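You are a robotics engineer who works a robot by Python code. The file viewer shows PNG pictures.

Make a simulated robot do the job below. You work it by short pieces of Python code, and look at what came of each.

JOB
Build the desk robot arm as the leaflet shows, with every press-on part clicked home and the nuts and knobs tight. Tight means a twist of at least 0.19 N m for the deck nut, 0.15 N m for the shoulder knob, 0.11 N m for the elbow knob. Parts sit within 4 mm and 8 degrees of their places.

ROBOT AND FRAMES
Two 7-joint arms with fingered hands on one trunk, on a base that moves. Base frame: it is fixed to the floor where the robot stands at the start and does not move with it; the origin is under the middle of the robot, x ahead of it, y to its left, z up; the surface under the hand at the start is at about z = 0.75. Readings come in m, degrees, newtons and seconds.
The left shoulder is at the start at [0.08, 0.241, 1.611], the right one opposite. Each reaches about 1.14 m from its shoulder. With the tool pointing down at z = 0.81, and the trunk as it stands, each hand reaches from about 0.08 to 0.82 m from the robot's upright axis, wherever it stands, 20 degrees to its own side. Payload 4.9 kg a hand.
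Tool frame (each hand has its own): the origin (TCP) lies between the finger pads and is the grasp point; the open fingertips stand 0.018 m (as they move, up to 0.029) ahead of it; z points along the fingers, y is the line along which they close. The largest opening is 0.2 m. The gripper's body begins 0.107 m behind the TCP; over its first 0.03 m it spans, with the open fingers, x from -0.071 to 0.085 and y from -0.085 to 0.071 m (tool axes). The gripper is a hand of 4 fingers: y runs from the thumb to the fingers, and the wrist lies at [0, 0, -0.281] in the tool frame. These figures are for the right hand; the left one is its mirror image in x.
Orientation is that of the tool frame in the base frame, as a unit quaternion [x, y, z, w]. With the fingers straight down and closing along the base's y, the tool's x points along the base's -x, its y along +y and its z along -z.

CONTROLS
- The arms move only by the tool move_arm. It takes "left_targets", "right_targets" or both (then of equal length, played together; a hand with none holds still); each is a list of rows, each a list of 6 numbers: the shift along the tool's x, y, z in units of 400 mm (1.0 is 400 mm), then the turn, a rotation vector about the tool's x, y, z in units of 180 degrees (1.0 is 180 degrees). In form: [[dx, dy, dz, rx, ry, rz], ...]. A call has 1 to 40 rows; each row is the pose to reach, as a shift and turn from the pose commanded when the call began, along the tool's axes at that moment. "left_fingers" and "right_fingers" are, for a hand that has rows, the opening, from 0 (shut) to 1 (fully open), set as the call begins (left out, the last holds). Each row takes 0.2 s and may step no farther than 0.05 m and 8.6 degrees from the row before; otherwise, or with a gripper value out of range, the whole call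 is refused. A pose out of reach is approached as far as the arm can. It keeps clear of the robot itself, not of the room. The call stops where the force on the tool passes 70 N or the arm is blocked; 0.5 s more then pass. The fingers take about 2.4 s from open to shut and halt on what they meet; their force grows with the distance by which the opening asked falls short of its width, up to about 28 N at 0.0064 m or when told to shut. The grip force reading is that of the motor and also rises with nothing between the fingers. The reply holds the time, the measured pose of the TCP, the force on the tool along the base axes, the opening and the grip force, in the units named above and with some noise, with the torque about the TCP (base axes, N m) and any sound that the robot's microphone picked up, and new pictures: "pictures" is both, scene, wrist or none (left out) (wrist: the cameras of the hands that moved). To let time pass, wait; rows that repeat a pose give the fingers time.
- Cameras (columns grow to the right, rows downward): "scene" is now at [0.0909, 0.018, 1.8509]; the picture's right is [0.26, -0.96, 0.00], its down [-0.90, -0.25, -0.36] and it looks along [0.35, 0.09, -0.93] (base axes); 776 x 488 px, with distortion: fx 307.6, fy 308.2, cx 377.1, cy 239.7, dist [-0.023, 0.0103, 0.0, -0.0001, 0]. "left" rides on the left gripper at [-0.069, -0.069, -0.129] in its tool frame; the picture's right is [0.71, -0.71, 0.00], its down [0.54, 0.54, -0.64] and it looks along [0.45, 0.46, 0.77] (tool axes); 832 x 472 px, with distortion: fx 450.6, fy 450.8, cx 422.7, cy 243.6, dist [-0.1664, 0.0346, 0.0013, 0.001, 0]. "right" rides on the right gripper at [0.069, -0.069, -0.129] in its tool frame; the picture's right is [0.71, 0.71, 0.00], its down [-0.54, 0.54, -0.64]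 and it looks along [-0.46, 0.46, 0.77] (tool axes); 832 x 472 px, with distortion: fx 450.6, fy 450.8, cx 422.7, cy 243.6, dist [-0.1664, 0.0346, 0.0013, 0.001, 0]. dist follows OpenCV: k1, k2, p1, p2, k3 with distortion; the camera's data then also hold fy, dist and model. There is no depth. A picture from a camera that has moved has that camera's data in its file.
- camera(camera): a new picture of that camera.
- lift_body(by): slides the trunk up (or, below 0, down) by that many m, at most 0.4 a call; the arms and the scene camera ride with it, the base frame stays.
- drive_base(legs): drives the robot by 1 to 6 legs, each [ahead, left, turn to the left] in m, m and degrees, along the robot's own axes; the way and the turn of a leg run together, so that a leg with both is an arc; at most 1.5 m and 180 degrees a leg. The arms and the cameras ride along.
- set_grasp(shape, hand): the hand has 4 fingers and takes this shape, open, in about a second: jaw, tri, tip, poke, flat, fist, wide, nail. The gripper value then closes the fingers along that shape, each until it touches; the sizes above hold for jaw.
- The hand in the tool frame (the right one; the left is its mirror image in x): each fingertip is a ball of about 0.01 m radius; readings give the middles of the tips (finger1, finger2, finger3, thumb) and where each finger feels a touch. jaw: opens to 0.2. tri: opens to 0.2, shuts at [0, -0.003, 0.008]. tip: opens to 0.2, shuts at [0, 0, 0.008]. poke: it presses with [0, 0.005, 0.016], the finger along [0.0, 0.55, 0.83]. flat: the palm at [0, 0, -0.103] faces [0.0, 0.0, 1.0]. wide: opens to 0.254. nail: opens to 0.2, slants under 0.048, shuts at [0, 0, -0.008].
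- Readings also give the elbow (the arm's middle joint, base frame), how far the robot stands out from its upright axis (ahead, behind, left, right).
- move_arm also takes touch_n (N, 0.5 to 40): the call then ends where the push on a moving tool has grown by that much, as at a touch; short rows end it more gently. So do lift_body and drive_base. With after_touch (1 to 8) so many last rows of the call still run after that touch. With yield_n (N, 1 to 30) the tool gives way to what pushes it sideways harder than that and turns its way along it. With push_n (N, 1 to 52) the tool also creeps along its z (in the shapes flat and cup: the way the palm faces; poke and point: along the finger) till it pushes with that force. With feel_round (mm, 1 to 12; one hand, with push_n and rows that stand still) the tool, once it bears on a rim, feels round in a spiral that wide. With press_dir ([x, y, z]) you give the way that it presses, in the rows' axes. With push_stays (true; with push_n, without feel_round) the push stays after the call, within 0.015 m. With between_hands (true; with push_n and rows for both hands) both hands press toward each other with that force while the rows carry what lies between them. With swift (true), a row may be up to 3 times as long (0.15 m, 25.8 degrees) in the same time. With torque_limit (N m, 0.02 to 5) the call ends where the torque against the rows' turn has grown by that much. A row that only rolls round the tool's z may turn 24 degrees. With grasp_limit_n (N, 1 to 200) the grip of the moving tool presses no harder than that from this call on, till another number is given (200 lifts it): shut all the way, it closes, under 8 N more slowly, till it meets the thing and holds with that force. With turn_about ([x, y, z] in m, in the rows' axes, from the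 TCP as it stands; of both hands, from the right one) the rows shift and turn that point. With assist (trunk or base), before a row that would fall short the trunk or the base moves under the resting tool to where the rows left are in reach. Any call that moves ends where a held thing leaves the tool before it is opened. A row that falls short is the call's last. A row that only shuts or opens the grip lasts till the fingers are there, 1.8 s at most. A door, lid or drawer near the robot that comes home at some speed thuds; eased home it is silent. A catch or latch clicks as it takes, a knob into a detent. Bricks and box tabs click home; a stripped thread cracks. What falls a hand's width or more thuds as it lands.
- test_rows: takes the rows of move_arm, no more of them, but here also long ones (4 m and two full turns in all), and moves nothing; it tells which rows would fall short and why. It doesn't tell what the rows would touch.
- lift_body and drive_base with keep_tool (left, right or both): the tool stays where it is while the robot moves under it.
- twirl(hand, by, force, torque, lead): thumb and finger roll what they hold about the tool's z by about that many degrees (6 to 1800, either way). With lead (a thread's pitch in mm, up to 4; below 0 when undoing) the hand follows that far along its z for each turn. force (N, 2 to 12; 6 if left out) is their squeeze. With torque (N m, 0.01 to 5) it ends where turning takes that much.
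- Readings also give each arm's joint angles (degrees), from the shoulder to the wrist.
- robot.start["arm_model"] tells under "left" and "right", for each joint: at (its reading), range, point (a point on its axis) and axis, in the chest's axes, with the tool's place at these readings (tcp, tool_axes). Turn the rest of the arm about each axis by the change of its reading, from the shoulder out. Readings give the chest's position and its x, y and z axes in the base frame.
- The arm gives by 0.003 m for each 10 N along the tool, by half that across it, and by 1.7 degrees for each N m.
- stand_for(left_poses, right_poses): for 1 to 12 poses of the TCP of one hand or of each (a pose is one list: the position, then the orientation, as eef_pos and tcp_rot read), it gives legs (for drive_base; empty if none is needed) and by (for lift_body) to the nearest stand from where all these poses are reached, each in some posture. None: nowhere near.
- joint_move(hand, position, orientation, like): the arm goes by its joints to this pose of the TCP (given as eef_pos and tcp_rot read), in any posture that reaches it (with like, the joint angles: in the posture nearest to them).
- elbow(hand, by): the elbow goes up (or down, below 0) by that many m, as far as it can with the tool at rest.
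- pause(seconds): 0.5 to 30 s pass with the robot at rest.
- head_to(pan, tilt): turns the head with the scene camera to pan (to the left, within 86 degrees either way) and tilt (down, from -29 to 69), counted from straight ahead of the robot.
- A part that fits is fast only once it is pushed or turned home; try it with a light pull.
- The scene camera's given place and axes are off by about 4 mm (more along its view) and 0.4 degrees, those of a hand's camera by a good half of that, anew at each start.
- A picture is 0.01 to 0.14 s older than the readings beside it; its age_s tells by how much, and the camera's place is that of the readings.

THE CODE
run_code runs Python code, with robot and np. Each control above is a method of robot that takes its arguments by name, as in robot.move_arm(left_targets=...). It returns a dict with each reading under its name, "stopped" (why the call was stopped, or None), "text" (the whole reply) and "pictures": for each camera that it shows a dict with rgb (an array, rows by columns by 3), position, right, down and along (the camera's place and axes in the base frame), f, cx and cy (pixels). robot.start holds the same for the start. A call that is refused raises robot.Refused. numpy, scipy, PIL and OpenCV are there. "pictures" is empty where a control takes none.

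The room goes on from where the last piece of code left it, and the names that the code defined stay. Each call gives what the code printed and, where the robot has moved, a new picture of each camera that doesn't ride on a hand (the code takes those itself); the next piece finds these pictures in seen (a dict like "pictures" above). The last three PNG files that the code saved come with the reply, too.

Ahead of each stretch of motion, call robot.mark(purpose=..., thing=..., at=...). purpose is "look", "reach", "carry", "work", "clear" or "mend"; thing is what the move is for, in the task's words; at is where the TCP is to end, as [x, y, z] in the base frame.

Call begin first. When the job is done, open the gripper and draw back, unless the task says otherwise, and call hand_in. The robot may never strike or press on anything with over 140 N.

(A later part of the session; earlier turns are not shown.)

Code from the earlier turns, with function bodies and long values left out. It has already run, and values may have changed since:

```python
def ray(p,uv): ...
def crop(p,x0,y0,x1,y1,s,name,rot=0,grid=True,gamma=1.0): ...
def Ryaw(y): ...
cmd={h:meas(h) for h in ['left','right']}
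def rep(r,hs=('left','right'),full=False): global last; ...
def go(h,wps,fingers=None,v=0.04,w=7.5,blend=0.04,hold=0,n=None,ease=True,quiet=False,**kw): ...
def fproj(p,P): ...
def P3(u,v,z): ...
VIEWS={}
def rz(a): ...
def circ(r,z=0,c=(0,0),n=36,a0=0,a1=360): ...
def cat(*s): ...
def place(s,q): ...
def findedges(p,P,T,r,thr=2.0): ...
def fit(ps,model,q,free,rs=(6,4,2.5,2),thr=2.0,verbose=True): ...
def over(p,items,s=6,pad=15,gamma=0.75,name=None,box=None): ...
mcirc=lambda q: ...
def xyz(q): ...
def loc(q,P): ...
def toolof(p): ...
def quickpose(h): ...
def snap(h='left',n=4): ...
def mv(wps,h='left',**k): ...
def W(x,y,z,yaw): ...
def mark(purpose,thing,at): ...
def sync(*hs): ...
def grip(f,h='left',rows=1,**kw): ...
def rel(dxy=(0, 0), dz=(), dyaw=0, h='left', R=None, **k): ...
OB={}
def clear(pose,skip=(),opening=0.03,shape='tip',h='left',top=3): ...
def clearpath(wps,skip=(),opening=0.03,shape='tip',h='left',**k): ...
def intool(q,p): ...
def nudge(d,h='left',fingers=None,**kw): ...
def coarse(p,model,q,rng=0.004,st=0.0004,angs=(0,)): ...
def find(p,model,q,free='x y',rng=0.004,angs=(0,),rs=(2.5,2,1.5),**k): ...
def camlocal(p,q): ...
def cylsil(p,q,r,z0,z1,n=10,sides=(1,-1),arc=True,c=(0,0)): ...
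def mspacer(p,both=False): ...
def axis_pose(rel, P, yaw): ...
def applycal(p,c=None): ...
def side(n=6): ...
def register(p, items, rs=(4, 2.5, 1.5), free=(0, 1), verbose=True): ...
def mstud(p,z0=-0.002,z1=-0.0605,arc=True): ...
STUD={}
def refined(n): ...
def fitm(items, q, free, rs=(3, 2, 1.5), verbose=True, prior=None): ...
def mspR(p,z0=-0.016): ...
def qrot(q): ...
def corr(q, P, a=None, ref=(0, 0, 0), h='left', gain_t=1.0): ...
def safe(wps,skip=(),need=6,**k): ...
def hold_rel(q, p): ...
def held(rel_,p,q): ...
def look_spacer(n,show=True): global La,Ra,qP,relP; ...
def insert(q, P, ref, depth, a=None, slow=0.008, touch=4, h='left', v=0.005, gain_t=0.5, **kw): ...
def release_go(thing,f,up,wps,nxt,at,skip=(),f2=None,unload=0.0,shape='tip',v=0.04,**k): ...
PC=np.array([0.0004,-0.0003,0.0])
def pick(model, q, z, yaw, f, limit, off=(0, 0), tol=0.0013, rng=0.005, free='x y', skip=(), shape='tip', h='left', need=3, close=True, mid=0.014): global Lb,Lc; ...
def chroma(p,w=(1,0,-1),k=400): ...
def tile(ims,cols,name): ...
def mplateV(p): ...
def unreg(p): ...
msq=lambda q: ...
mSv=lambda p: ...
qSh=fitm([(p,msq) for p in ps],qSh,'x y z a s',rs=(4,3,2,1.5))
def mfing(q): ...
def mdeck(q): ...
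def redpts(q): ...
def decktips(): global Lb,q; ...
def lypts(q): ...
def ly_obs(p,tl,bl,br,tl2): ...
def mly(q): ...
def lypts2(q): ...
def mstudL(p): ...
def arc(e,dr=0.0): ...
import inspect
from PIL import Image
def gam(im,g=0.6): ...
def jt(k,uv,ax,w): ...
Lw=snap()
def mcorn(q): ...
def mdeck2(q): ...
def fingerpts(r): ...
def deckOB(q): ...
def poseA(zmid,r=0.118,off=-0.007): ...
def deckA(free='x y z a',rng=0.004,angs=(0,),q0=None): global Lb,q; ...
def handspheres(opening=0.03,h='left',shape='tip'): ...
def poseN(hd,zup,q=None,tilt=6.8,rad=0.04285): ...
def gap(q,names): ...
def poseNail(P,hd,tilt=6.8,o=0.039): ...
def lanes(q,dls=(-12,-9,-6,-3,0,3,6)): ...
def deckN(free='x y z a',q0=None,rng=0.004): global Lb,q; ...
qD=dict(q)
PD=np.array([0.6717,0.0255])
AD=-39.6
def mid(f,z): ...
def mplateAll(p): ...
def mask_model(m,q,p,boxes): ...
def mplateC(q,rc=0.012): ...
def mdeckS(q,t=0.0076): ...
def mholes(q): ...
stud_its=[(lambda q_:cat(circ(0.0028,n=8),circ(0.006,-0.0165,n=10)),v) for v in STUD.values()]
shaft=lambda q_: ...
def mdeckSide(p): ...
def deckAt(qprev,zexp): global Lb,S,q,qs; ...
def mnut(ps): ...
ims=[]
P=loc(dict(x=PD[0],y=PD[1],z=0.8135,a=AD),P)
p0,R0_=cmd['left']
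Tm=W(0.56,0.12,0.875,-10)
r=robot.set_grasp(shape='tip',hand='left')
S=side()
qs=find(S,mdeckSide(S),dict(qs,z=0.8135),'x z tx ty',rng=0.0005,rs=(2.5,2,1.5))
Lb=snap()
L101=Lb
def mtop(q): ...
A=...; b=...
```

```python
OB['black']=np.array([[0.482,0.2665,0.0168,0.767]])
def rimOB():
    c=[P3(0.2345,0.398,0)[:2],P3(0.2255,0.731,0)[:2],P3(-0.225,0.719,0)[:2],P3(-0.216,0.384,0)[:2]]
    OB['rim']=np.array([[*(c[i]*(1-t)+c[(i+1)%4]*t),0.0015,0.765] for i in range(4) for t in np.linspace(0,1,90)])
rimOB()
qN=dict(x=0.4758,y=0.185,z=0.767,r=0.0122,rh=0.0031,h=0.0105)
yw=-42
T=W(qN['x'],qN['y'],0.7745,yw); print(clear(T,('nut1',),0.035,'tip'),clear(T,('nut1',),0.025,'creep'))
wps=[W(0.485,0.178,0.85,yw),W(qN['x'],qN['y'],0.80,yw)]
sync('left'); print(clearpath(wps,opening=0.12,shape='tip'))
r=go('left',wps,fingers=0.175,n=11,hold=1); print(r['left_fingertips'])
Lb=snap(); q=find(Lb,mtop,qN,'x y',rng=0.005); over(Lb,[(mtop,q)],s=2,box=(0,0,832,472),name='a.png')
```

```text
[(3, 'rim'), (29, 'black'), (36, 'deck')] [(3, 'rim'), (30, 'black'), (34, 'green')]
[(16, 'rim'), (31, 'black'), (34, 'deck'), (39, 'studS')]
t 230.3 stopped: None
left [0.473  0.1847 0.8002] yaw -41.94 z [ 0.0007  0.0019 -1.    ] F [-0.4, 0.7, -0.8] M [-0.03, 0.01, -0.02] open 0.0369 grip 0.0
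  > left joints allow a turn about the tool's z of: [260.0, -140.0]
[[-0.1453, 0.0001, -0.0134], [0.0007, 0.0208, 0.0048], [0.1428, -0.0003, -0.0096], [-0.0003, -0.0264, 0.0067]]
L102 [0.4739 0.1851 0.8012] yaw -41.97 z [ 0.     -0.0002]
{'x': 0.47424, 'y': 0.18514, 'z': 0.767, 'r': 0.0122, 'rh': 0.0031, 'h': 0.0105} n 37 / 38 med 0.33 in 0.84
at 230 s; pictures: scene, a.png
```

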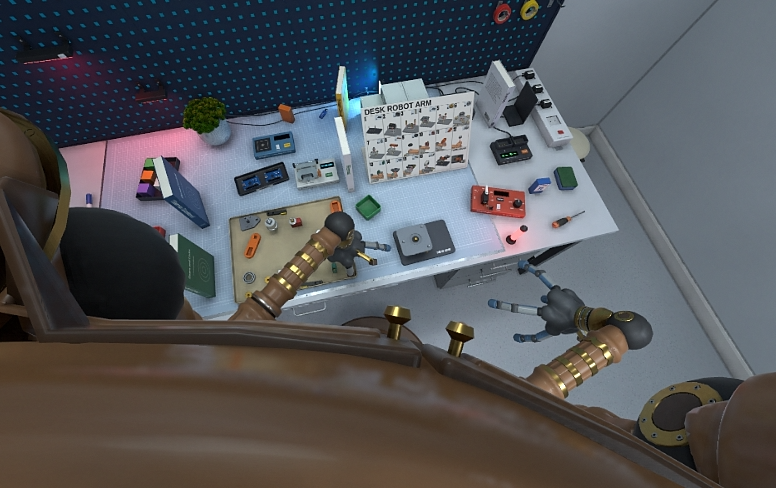

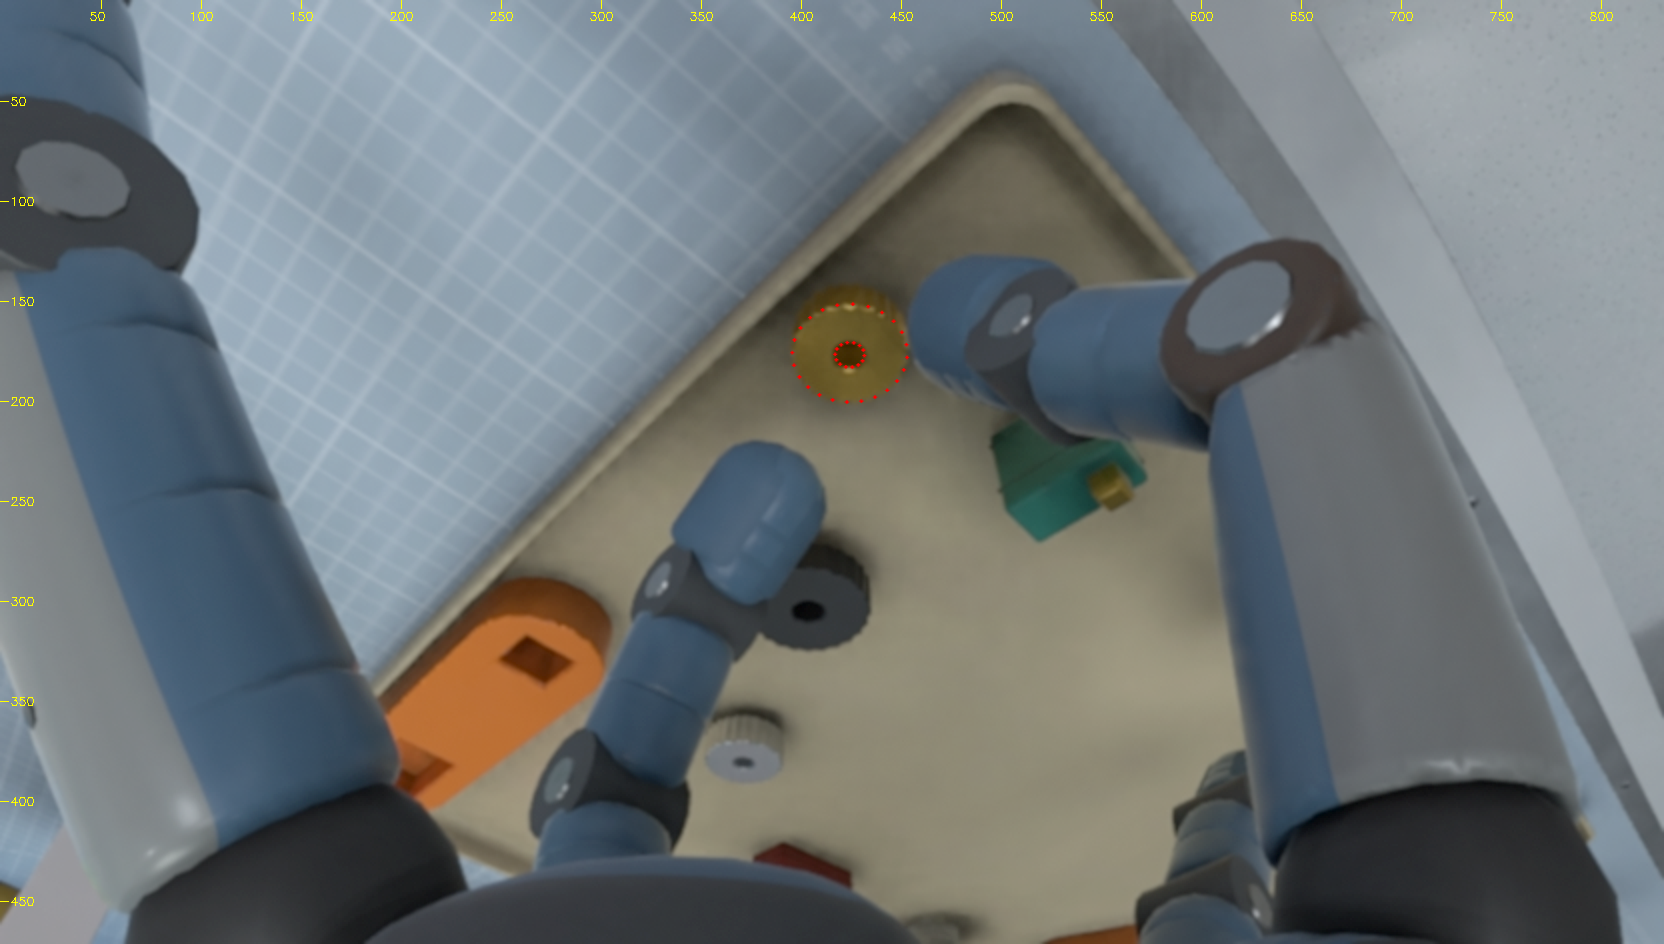

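```python
qN=dict(q); R=Ryaw(yw); g=xyz(q)-R.apply(PC)
r=mv([(np.r_[g[:2],0.790],R)],fingers=0.195,n=3,hold=1); print(r['left_fingertips'])
ft=np.array(r['left_fingertips'])
if ft[1,1]>0.0245 and ft[3,1]<-0.0245:
    r=go('left',[(np.r_[g[:2],0.771],R)],n=6,ease=False,touch_n=2.5); print(r['left_fingertips'])
Lb=snap(); q=find(Lb,mtop,qN,'x y',rng=0.004); print('in tool',intool(q,Lb)*1000); over(Lb,[(mtop,q)],s=3,pad=100,name='a.png')
```

```text
t 232.0 stopped: None
left [0.4743 0.1845 0.79  ] yaw -41.94 z [ 0.0007  0.0019 -1.    ] F [0.0, -0.3, 0.2] M [-0.02, -0.01, 0.03] open 0.0385 grip 0.1
  > left joints allow a turn about the tool's z of: [260.0, -130.0]
[[-0.1452, -0.0002, -0.013], [-0.0007, 0.0298, 0.0081], [0.1463, 0.0, -0.0126], [0.0001, -0.0293, 0.0078]]
t 233.8 stopped: stopped in row 6 (left hand): the force on the tool changed by as much as was asked; the commanded pose now lies on the row's line, as far along as the tool got
left [0.4747 0.1844 0.7742] yaw -41.94 z [ 0.  0. -1.] F [-0.3, -0.3, 0.4] M [0.0, 0.01, -0.04] open 0.0388 grip 0.1
  > left_touch: [-, -, -, [-0.0001, -0.0315, 0.0199]]
  > left joints allow a turn about the tool's z of: [250.0, -130.0]
  > stopped in row 6 (left hand): the force on the tool changed by as much as was asked; the commanded pose now lies on the row's line, as far along as the tool got
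[[-0.1452, -0.0002, -0.013], [-0.0007, 0.0298, 0.0081], [0.1463, 0.0, -0.0126], [0.0001, -0.0293, 0.0078]]
L103 [0.4755 0.1839 0.774 ] yaw -41.93 z [-0.0005  0.0022]
{'x': 0.47473, 'y': 0.18411, 'z': 0.767, 'r': 0.0122, 'rh': 0.0031, 'h': 0.0105} n 33 / 38 med 0.22 in 0.91
in tool [ 0.6998 -0.3729  7.0149]
at 234 s; pictures: scene, a.png
```

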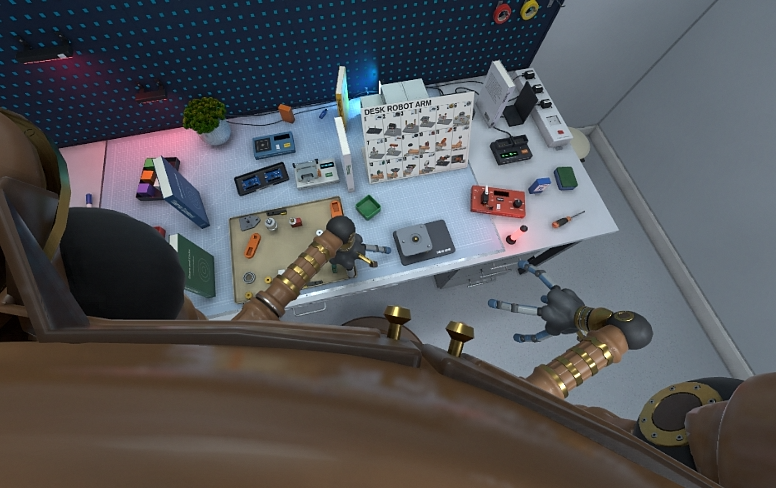

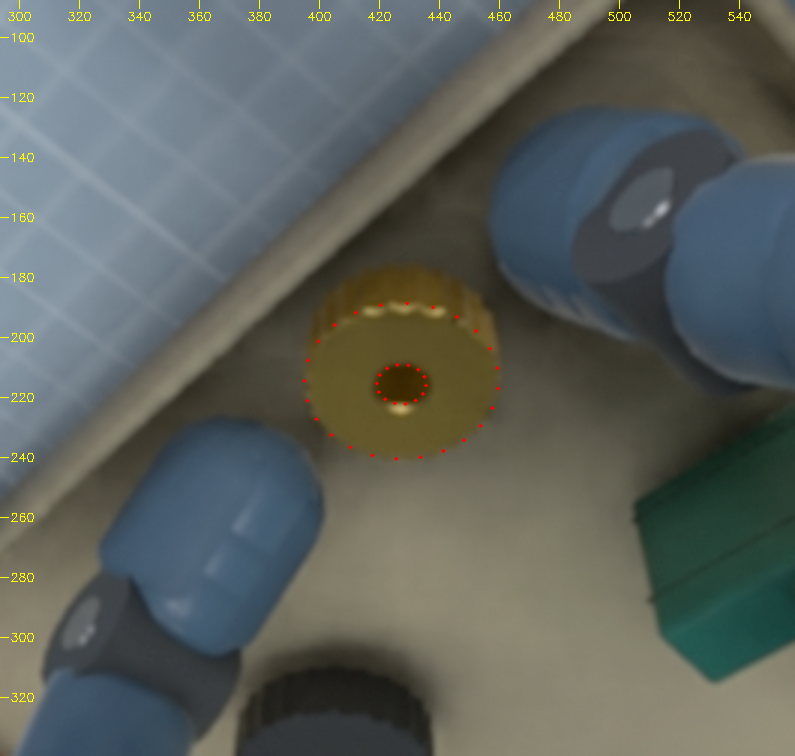

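```python
qN=dict(q)
r=grip(0,grasp_limit_n=7); last=r; print(r['left_fingertips'])
mark('carry','deck nut',[STUD['S']['x'],STUD['S']['y'],0.845])
sync('left'); r=rel((0,0),[0.03],n=4); print(r['left_fingertips'])
Lb=snap(); qq=dict(qN,z=qN['z']+0.03,tx=0,ty=0); q=find(Lb,mtop,qq,'x y',rng=0.004); print('in tool',intool(q,Lb)*1000); over(Lb,[(mtop,q)],s=5,pad=60,name='a.png')
```

```text
t 235.3 stopped: None
left [0.4745 0.1844 0.774 ] yaw -41.94 z [ 0.0007  0.0019 -1.    ] F [-0.8, 0.3, 0.3] M [-0.02, 0.03, -0.01] open 0.0209 grip 7.2
  > left_mean force: [-0.29, 0.06, 0.95]
  > left_touch: [-, [0.0008, 0.0131, 0.0081], -, [-0.0014, -0.0126, 0.0076]]
  > right_mean force: [0.01, -0.09, -0.03]
  > left joints allow a turn about the tool's z of: [250.0, -130.0]
[[-0.135, -0.0003, -0.0052], [0.0, 0.0198, 0.0078], [0.1346, -0.0002, -0.0028], [0.0003, -0.0187, 0.0079]]
t 236.5 stopped: None
left [0.4755 0.184  0.8042] yaw -41.94 z [ 0.0007  0.0019 -1.    ] F [0.2, -0.2, -0.9] M [0.04, 0.01, -0.01] open 0.0209 grip 6.6
  > left_touch: [-, [0.0012, 0.013, 0.0083], -, [-0.0012, -0.0118, 0.0078]]
  > left joints allow a turn about the tool's z of: [260.0, -140.0]
[[-0.1166, -0.0006, 0.0059], [0.0, 0.0198, 0.0078], [0.123, 0.0, 0.004], [0.0003, -0.0187, 0.0079]]
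L104 [0.4762 0.1852 0.8038] yaw -41.95 z [0.0012 0.0009]
{'x': 0.47589, 'y': 0.1855, 'z': 0.797, 'r': 0.0122, 'rh': 0.0031, 'h': 0.0105, 'tx': 0, 'ty': 0} n 30 / 38 med 0.31 in 0.90
in tool [ 0.4394 -0.0457  6.7777]
at 236 s; pictures: scene, a.png
```

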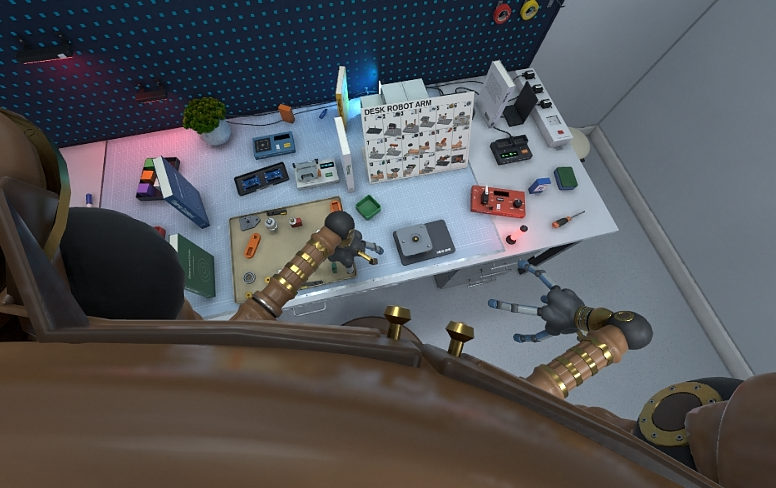

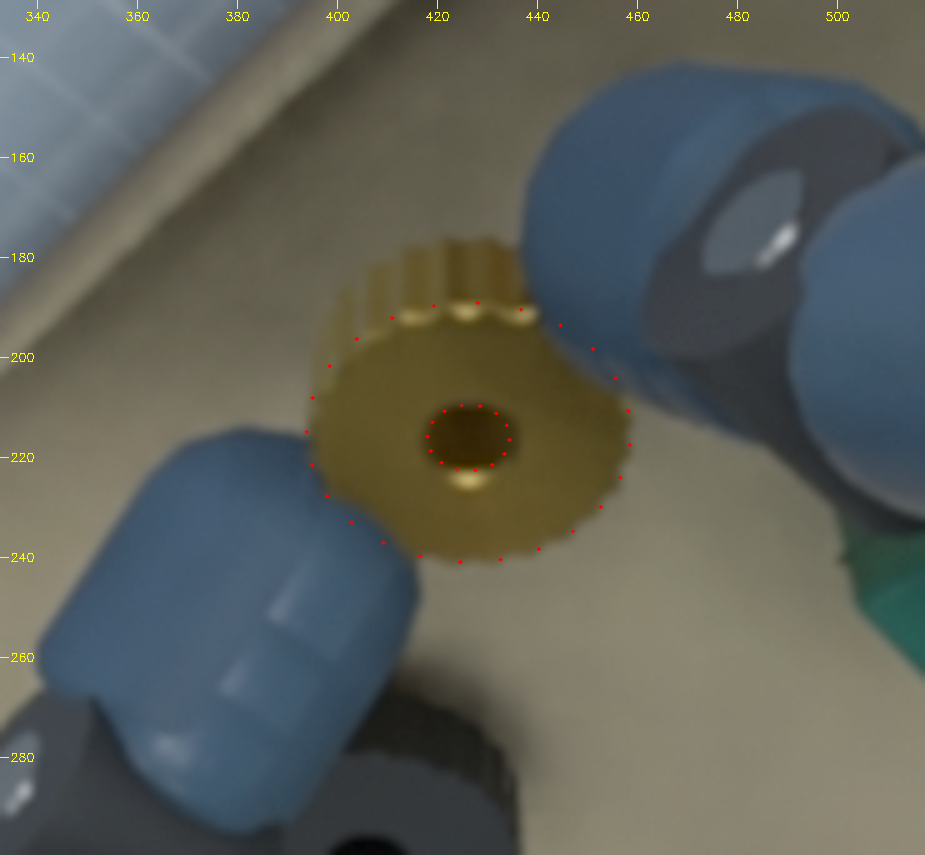

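```python
relN=hold_rel(q,Lb); del OB['nut1']
qDk=dict(qD,x=0.6715,y=0.0253,z=0.8133,a=-39.8,tx=0,ty=0)
def nutpose(st,zb,yw=45,relN_=None):
    R=Ryaw(yw); r_=(relN_ or relN)[0]; return (np.array([st['x'],st['y'],zb+0.0135])-R.apply(r_),R)
Th=nutpose(STUD['S'],0.822+0.025); wps=[W(0.50,0.165,0.865,-30),W(0.60,0.085,0.875,32),Th]
sync('left'); print(clearpath(wps,opening=0.025,shape='creep'))
r=go('left',wps,w=8.3,hold=1)
Lb=snap(); S=side()
q=find(Lb,mtop,held(relN,Lb,dict(qN,a=0,tx=0,ty=0)),'x y',rng=0.002)
qd=find(Lb,mdeck2,qDk,'x y z a',rng=0.004)
over(Lb,[(mtop,q),(mdeck2,qd)]+[(lambda q_:circ(0.0028,n=8),v) for v in STUD.values()],s=2,box=(0,0,832,472),name='a.png')
over(S,[(mtop,q)]+stud_its,s=9,box=(415,225,515,305),name=None).rotate(180).save('b.png')
```

```text
[(25, 'rim'), (28, 'studS'), (32, 'deck'), (40, 'green')]
t 240.1 stopped: None
left [0.6349 0.0547 0.8664] yaw 44.56 z [-0.0026  0.0011 -1.    ] F [0.9, -1.0, 0.1] M [0.01, 0.02, -0.02] open 0.0209 grip 7.0
  > left_touch: [-, [0.0003, 0.0132, 0.0086], -, [-0.0012, -0.0115, 0.0089]]
  > left joints allow a turn about the tool's z of: [310.0, -30.0]
L105 [0.6366 0.0547 0.8674] yaw 44.59 z [-0.0027  0.0017]
{'x': 0.6364, 'y': 0.05428, 'z': np.float64(0.86058), 'r': 0.0122, 'rh': 0.0031, 'h': 0.0105, 'a': np.float64(86.53), 'tx': np.float64(0.03), 'ty': np.float64(0.11)} n 30 / 38 med 0.30 in 0.83
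{'x': 0.67185, 'y': 0.02433, 'z': 0.81195, 'a': -39.88, 'L': 0.11111, 'W': 0.1059, 'ox': -0.00474, 'rs': 0.02198, 'rh': 0.00377, 'hs': 0.04605, 'rc': 0.01451, 'tx': 0, 'ty': 0} n 120 / 172 med 0.22 in 0.80
at 240 s; pictures: scene, a.png, b.png
```

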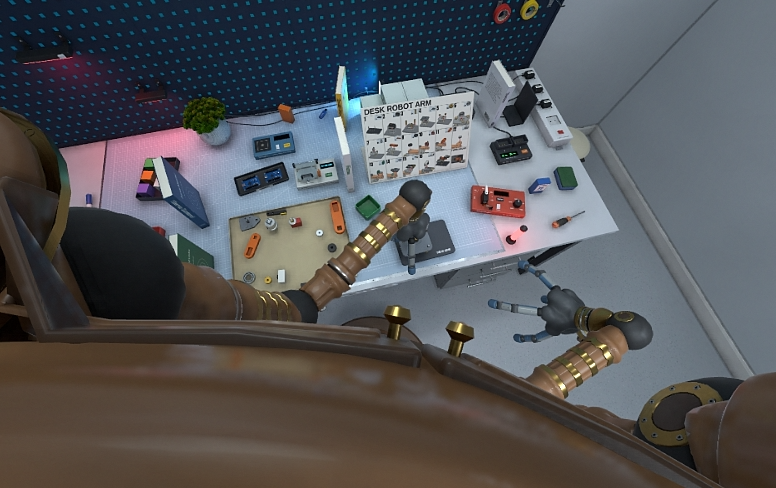

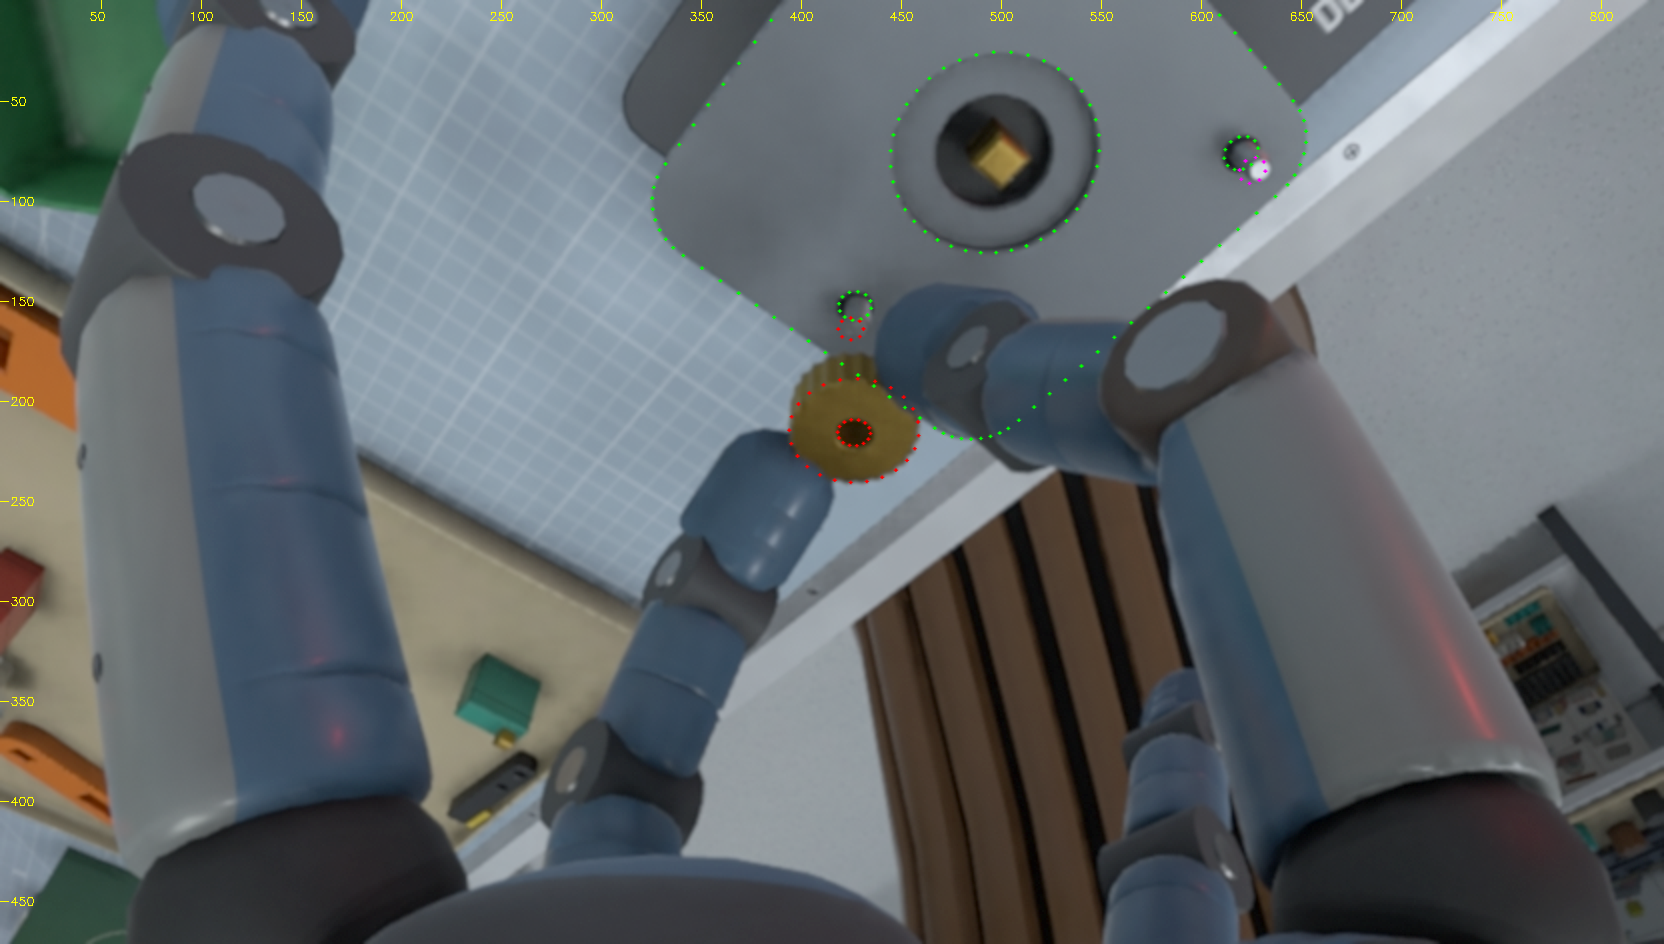

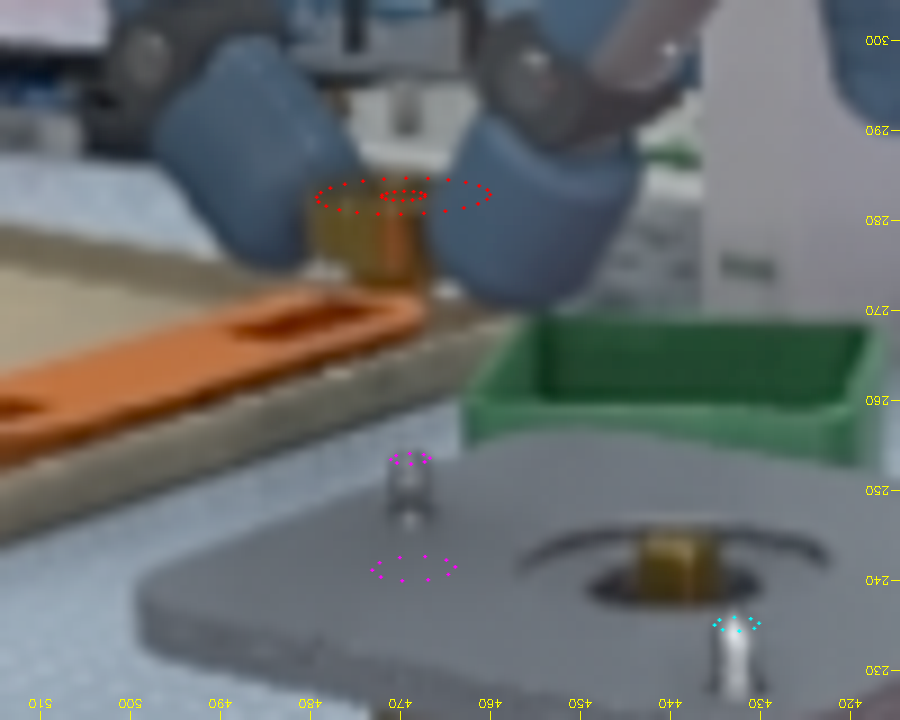

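```python
Lb=snap(n=10)
dq=xyz(qd)-xyz(qDk)
sS=dict(STUD['S']); sS2=dict(sS,x=sS['x']+dq[0],y=sS['y']+dq[1],z=sS['z']+dq[2])
ms=lambda q_:cat(circ(0.0018,n=8),circ(0.0028,-0.0087,n=10))
sF2=dict(STUD['F']); sF2.update(x=sF2['x']+dq[0],y=sF2['y']+dq[1],z=sF2['z']+dq[2])
tile([over(Lb,[(ms,sS2)],s=16,box=(405,135,450,185),gamma=1),crop(Lb,405,135,450,185,16,None),over(Lb,[(ms,sF2)],s=16,box=(600,60,645,100),gamma=1),over(Lb,[(msq,dict(qSh,x=qSh['x']+dq[0],y=qSh['y']+dq[1],z=qSh['z']+dq[2]))],s=16,box=(475,50,525,100),gamma=1)],2,'a.png')
print(dq*1000)
```

```text
L106 [0.6366 0.0547 0.8674] yaw 44.59 z [-0.0027  0.0017]
[ 0.3458 -0.9657 -1.3489]
at 240 s; pictures: a.png
```

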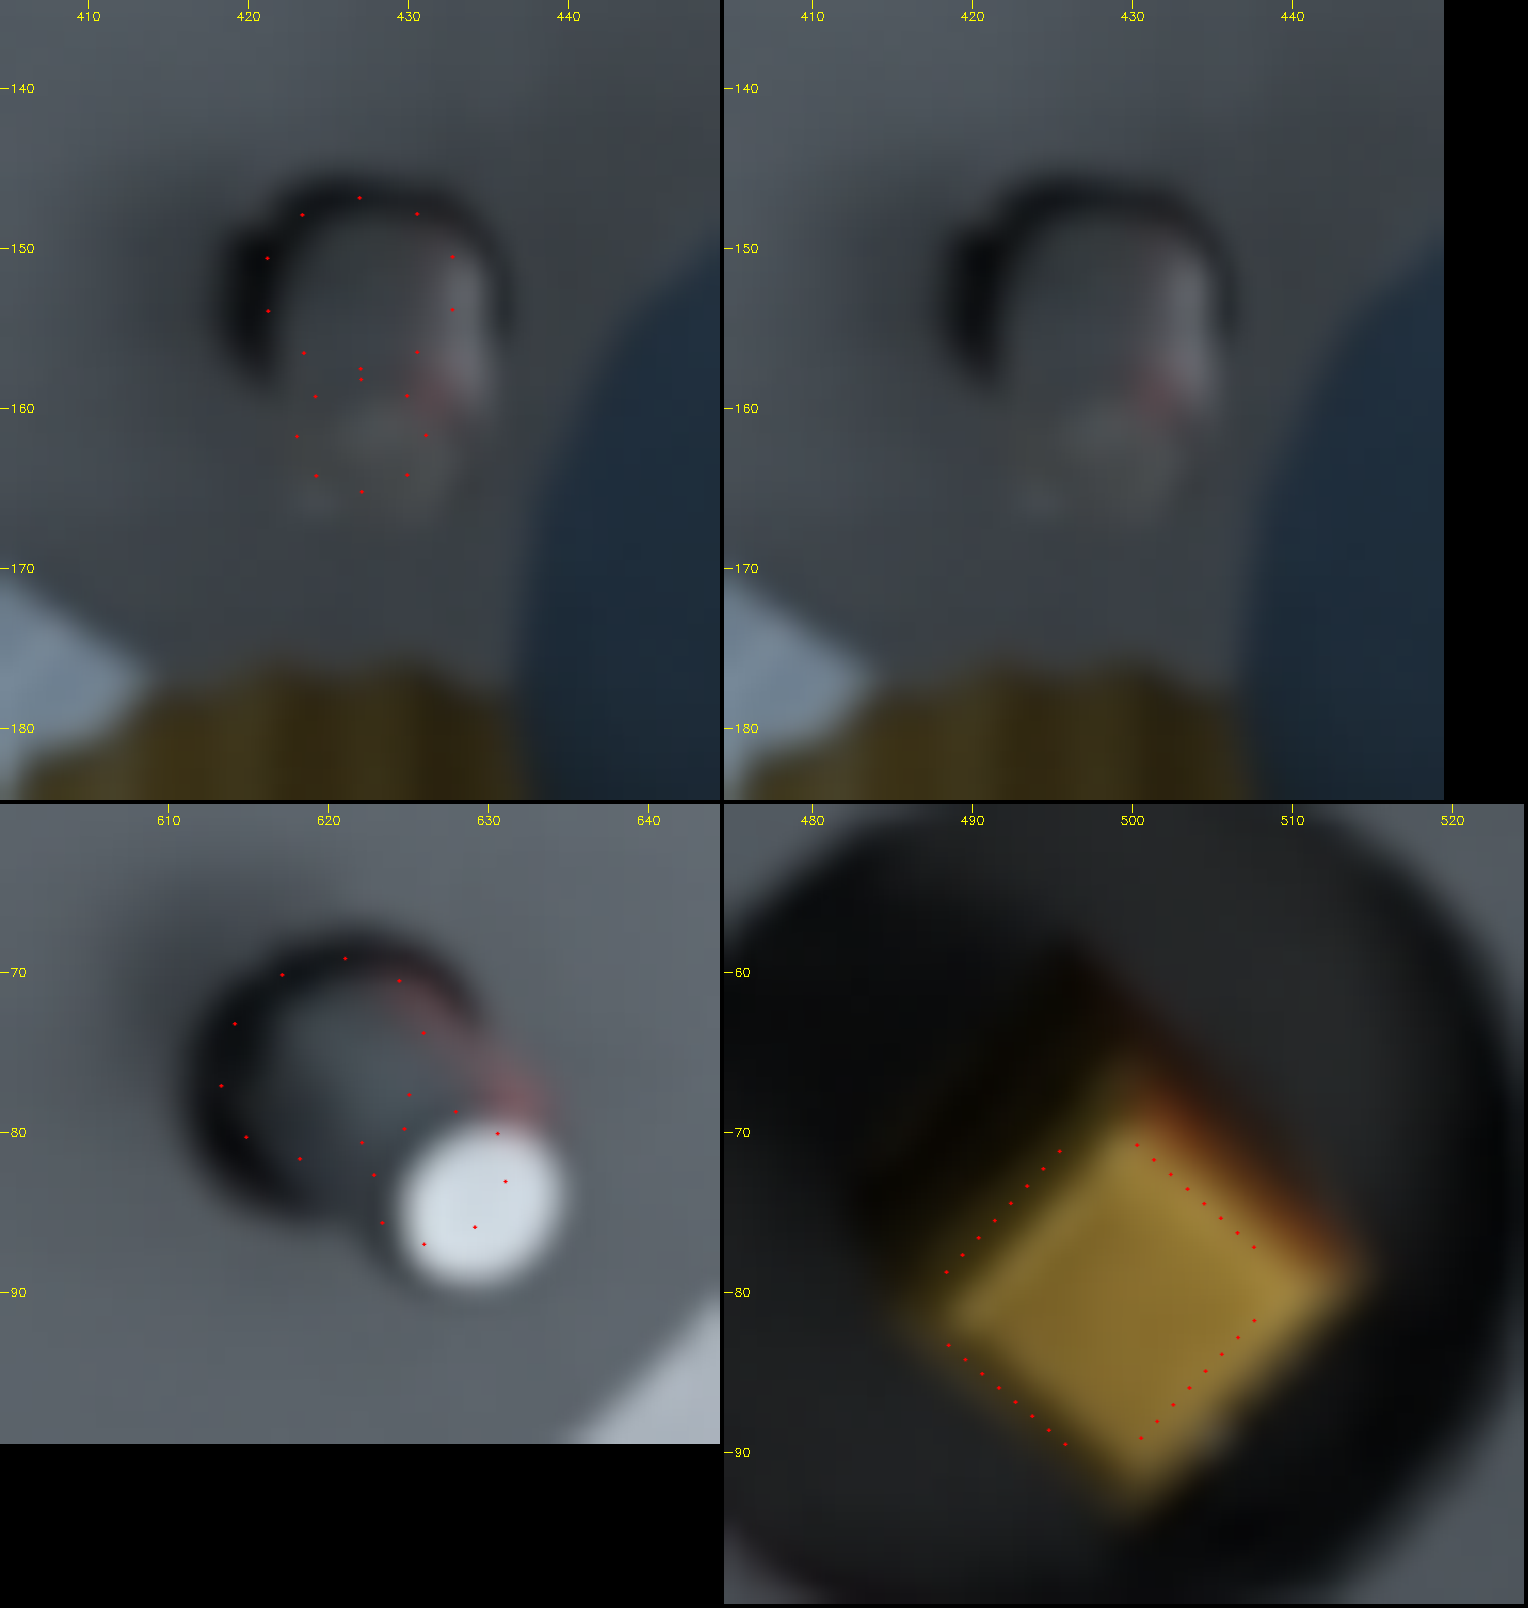

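```python
qDk=dict(qDk,x=0.6717,y=0.0260,z=0.8130)
def mnutS(p):
    def m(q):
        P,T=cylsil(p,q,q['r']+0.0002,-0.002,-0.009,n=8,sides=(1,-1),arc=False); 
        k=np.argsort(fproj(p,place((P,T),q)[0])[:,0])[::-1][:8] if q.get('lr','l')=='l' else np.arange(len(P))
        return P[k],T[k]
    return m
def nutAt(st,show=True):
    global Lb,S,q,qd
    Lb=snap(); S=side()
    q=find(Lb,mtop,held(relN,Lb,dict(qN,a=0,tx=0,ty=0)),'x y',rng=0.002,verbose=False)
    qd=find(Lb,mdeck2,qDk,'x y z a',rng=0.003,verbose=False)
    sl=(rz(-qDk['a'])@(xyz(st)-xyz(qDk))); sp=loc(qd,sl)[0]
    e=xyz(q)-sp; qw=dict(q,x=st['x']+e[0],y=st['y']+e[1],z=st['z']+e[2],tx=0,ty=0)
    qs_=fit(S,mnutS(S),qw,'x',rs=(2.5,1.5),verbose=False)
    print('nut off the stud mm: x %.2f (side %.2f) y %.2f, top over the deck %.1f'%(e[0]*1000,(qs_['x']-st['x'])*1000,e[1]*1000,(q['z']-qd['z'])*1000))
    if show:
        u=fproj(S,xyz(qw))[0].astype(int)
        tile([over(Lb,[(mtop,q),(mdeck2,qd)],s=3,box=(270,40,600,320)),over(S,[(mtop,qw),(mnutS(S),qs_)]+stud_its,s=10,box=(u[0]-42,u[1]-42,u[0]+42,u[1]+42)).rotate(180)],2,'a.png')
    return np.array([0.5*(e[0]+qs_['x']-st['x']),e[1],q['z']-qd['z']])
sync('left'); r=rel((0.0002,-0.0011),[-0.0238],n=4,hold=1)
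e=nutAt(STUD['S'])
```

```text
t 241.2 stopped: None
left [0.6352 0.0529 0.8438] yaw 44.56 z [-0.0063 -0.0004 -1.    ] F [0.6, -0.9, -0.3] M [0.02, -0.01, 0.0] open 0.0212 grip 7.3
  > left_touch: [-, [0.0027, 0.0135, 0.0081], -, [-0.0003, -0.011, 0.0075]]
  > left joints allow a turn about the tool's z of: [310.0, -30.0]
L107 [0.6365 0.0533 0.8436] yaw 44.63 z [-0.0044 -0.001 ]
nut off the stud mm: x -0.43 (side -0.93) y -0.57, top over the deck 24.3
at 241 s; pictures: scene, a.png
```

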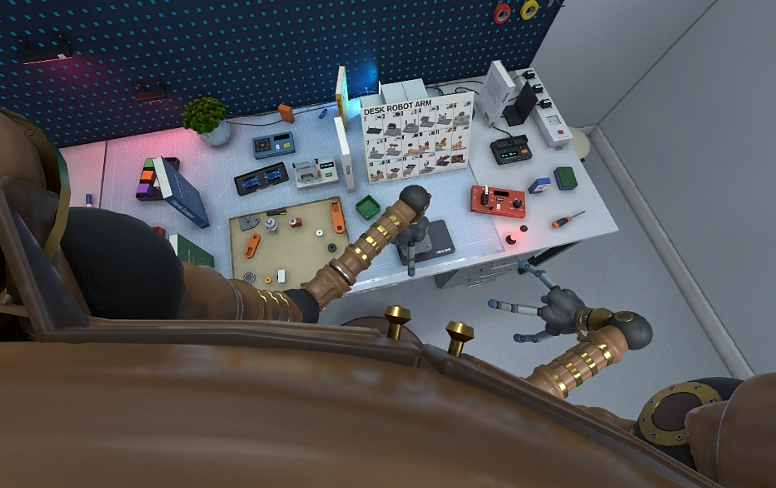

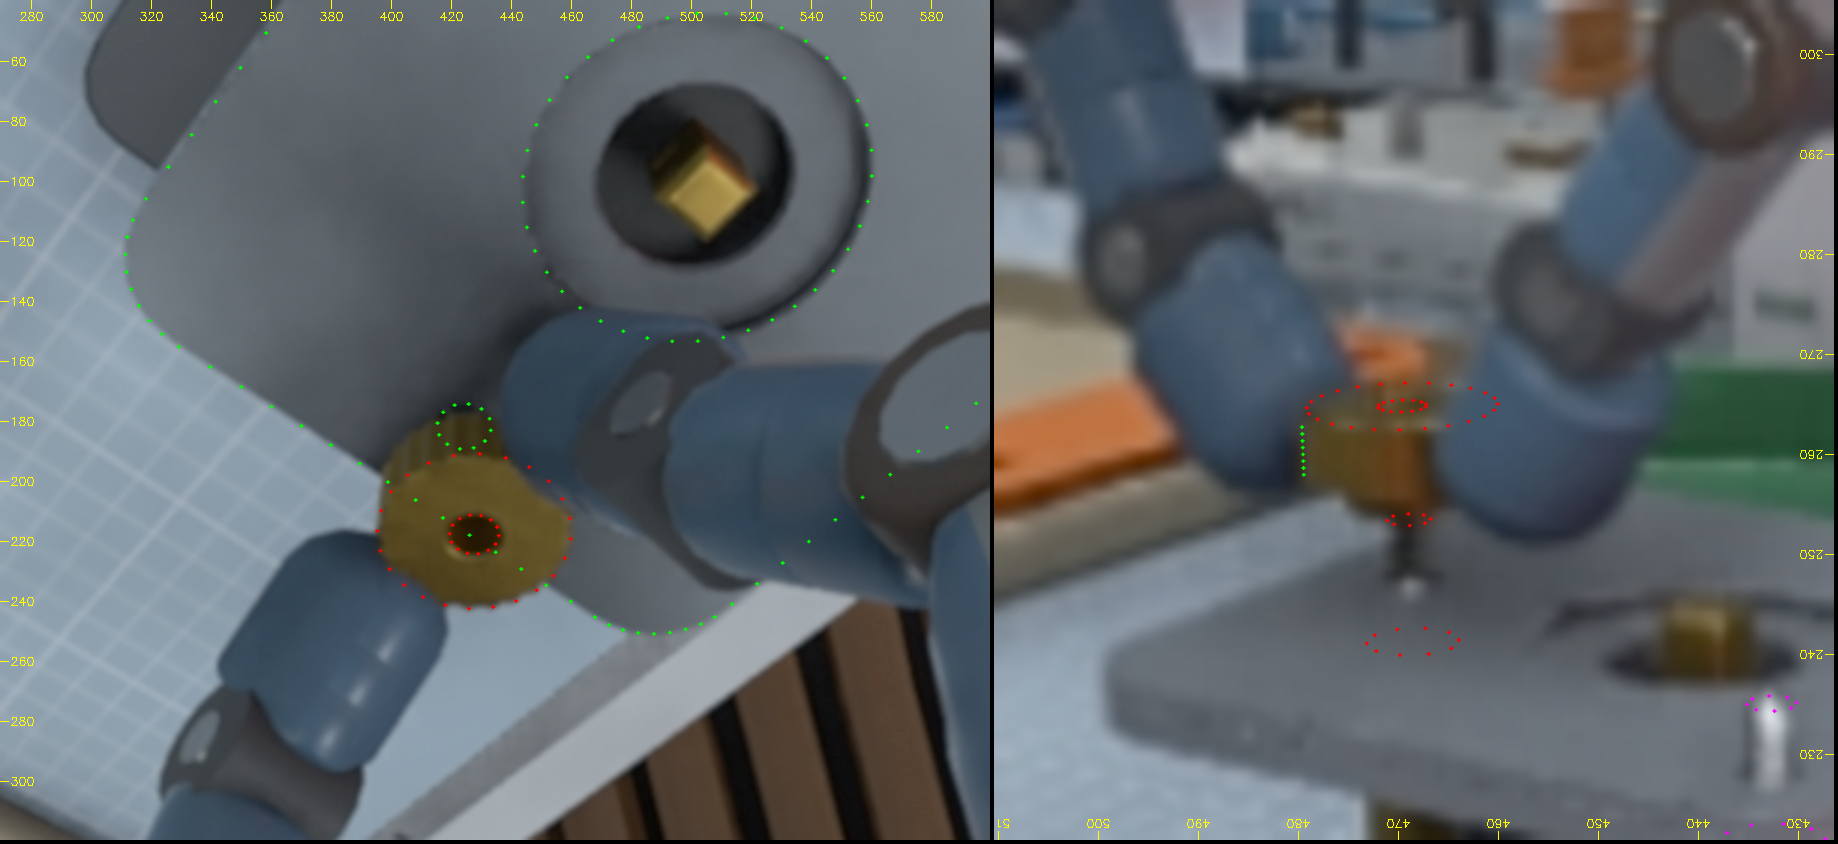

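```python
r=rel((0.0006,0.0005),[-0.0005,-0.009],n=5,ease=False,touch_n=2.5)
e=nutAt(STUD['S'])
```

```text
t 242.9 stopped: stopped in row 5 (left hand): the force on the tool changed by as much as was asked; the commanded pose now lies on the row's line, as far along as the tool got
left [0.6353 0.0533 0.836 ] yaw 44.56 z [-0.0026  0.0011 -1.    ] F [0.2, 1.4, -1.2] M [0.01, 0.01, 0.01] open 0.0213 grip 7.3
  > left_touch: [-, [0.0001, 0.013, 0.008], -, [-0.0018, -0.0121, 0.0076]]
  > left joints allow a turn about the tool's z of: [310.0, -30.0]
  > stopped in row 5 (left hand): the force on the tool changed by as much as was asked; the commanded pose now lies on the row's line, as far along as the tool got
L108 [0.6368 0.0521 0.8378] yaw 44.61 z [-0.0049 -0.0005]
nut off the stud mm: x 0.44 (side -0.26) y 0.10, top over the deck 18.2
at 243 s; pictures: scene, a.png
```

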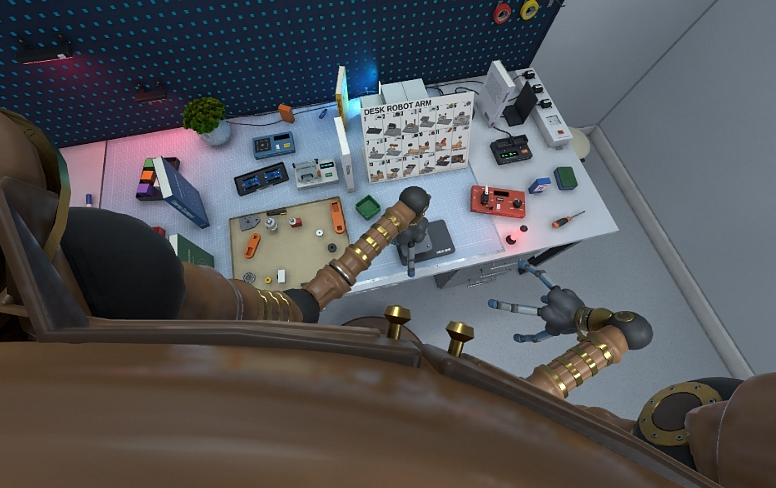

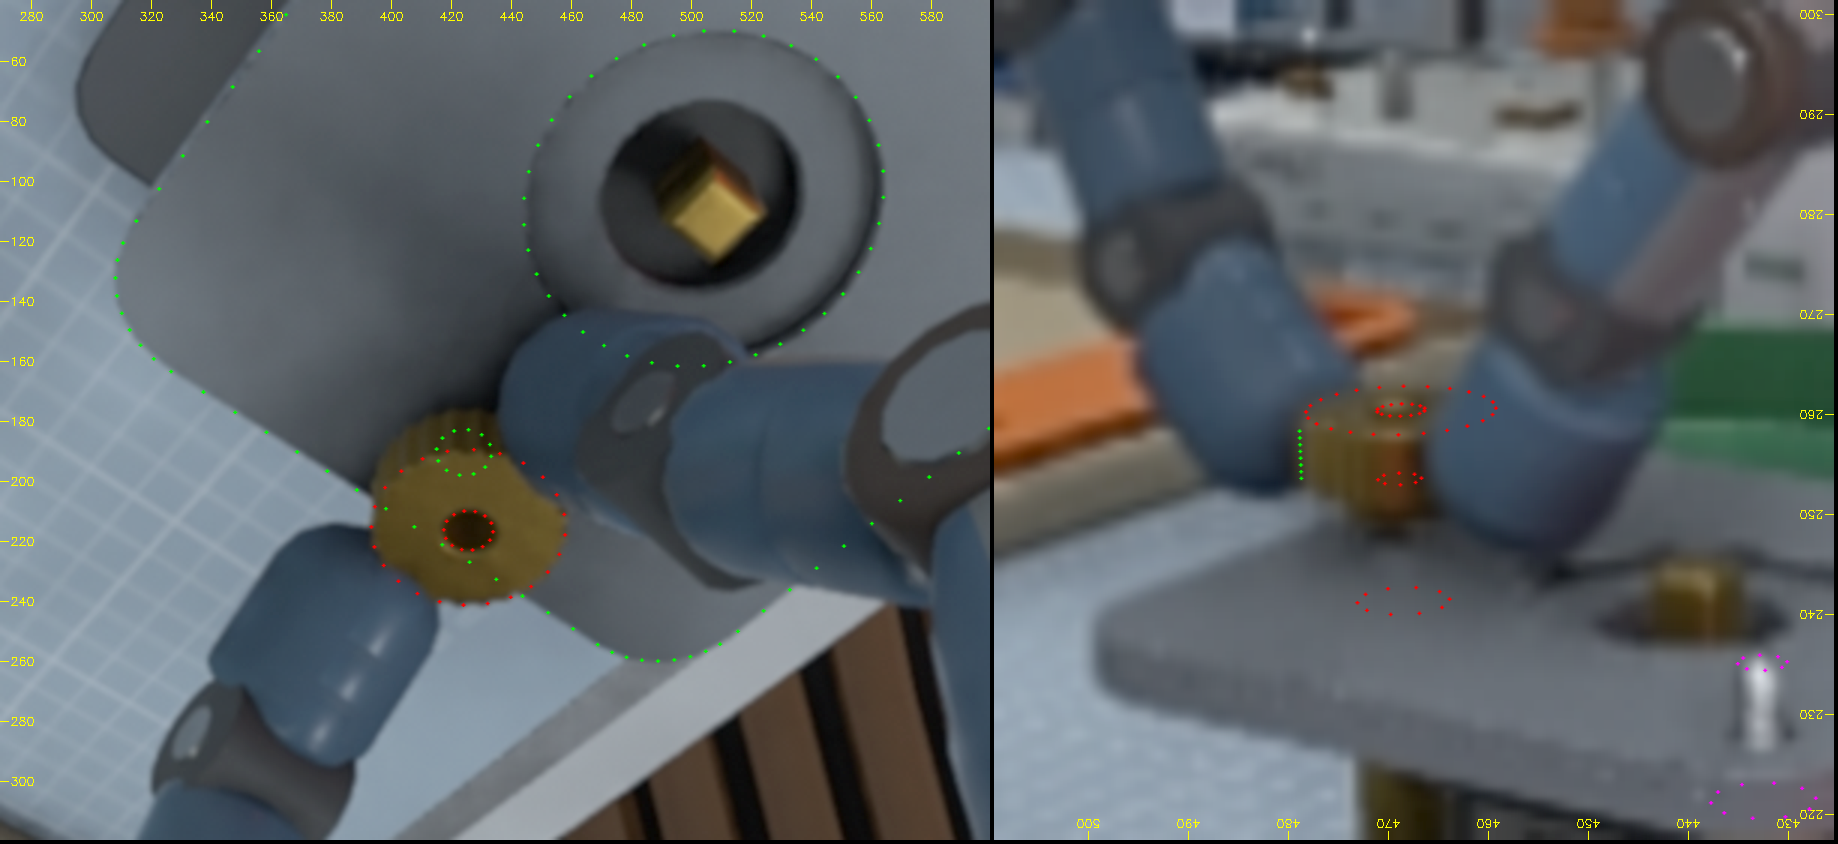

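```python
mark('work','deck nut',[STUD['S']['x'],STUD['S']['y'],0.833])
L0=Lb;S0=S;t0=last['t']
r=robot.twirl(hand='left',by=360,force=6,lead=1.0,torque=0.1); last=r; rep(r,['left']); print(r['text'][-700:]); print(r['left_fingertips'])
def nutZ(st,show=True,z0=None):
    global Lb,S,q,qd
    Lb=snap(); S=side()
    qd=find(Lb,mdeck2,qDk,'x y z a',rng=0.003,verbose=False)
    sl=(rz(-qDk['a'])@(xyz(st)-xyz(qDk))); sp=loc(qd,sl)[0]
    best=None
    for h in (0.0135,0.0155,0.0175):
        qq=fit(Lb,mtop,dict(qN,x=sp[0],y=sp[1],z=qd['z']+h),'z y',rs=(2.5,2,1.5),verbose=False)
        P,T=place(mtop(qq),qq); e_,n_,ok=findedges(Lb,P,T,1.5); sc=(np.abs(((fproj(Lb,P)-e_)*n_).sum(1))[ok]<0.6).sum()
        if best is None or sc>best[0]: best=(sc,qq)
    q=best[1]; t,R=toolof(Lb); h=q['z']-qd['z']
    print('nut top over deck %.2f mm; y off %.2f; stud in tool'%(h*1000,(q['y']-sp[1])*1000),R.inv().apply(np.r_[sp[:2],q['z']]-t)*1000,'deck',xyz(qd),round(qd['a'],2))
    if show:
        qw=dict(q,x=st['x'],y=st['y'],z=qDk['z']+h); u=fproj(S,xyz(qw))[0].astype(int)
        tile([over(Lb,[(mtop,q),(mdeck2,qd)],s=3,box=(270,40,600,320)),over(S,[(mtop,qw)],s=10,box=(u[0]-42,u[1]-42,u[0]+42,u[1]+42)).rotate(180)],2,'a.png')
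    return h
nutZ(STUD['S'])
```

```text
t 262.2 stopped: None
left [0.6356 0.0529 0.8358] yaw -135.23 z [ 0.0034 -0.0029 -1.    ] F [0.5, -0.1, -0.5] M [0.03, -0.02, 0.0] open 0.0302 grip 0.1
  > left_mean force: [0.15, 0.29, -0.15]
  > right_mean force: [-0.19, -0.04, 0.11]
  > fingers rolled: 360.0
  > strokes: 3
4, -0.4, -0.9]
right_mean force: [-0.19, -0.04, 0.11]
right_moment: [-0.02, -0.01, -0.03]
right_opening: 0.2
right_grip_force: 0.0
right_shape: jaw
right_fingertips: [[0.1089, 0.0008, 0.008], [0.0006, 0.109, 0.0079], [-0.1095, 0.0002, 0.0078], [-0.0006, -0.1098, 0.0081]]
right_joint angles: [31.2, -15.6, 15.4, 109.0, 36.3, -103.1, -148.5]
right_elbow: [0.2456, -0.3245, 1.1709]
trunk travel left (down, up): [-0.63, 0.21]
robot x, y, heading: [0.1722, -0.1316, 20.3]
stands out: [0.649, 0.3, 0.344, 0.575]
chest position: [0.1738, -0.1331, 1.613]
chest axes: [[0.9391, 0.3436, -0.0019], [-0.3436, 0.9391, 0.001], [0.0021, -0.0002, 1.0]]
head pan, tilt: [15.2, 68.7]
fingers rolled: 360.0
strokes: 3
[[-0.1453, -0.0003, -0.0131], [0.0003, 0.0253, 0.0076], [0.1447, 0.0, -0.013], [-0.0001, -0.025, 0.0077]]
L109 [0.6367 0.0525 0.8362] yaw -135.37 z [ 0.0041 -0.0007]
nut top over deck 17.05 mm; y off 0.40; stud in tool [ 0.218  -0.9404  6.2226] deck [0.6719 0.0248 0.8129] -39.23
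at 262 s; pictures: scene, a.png
```

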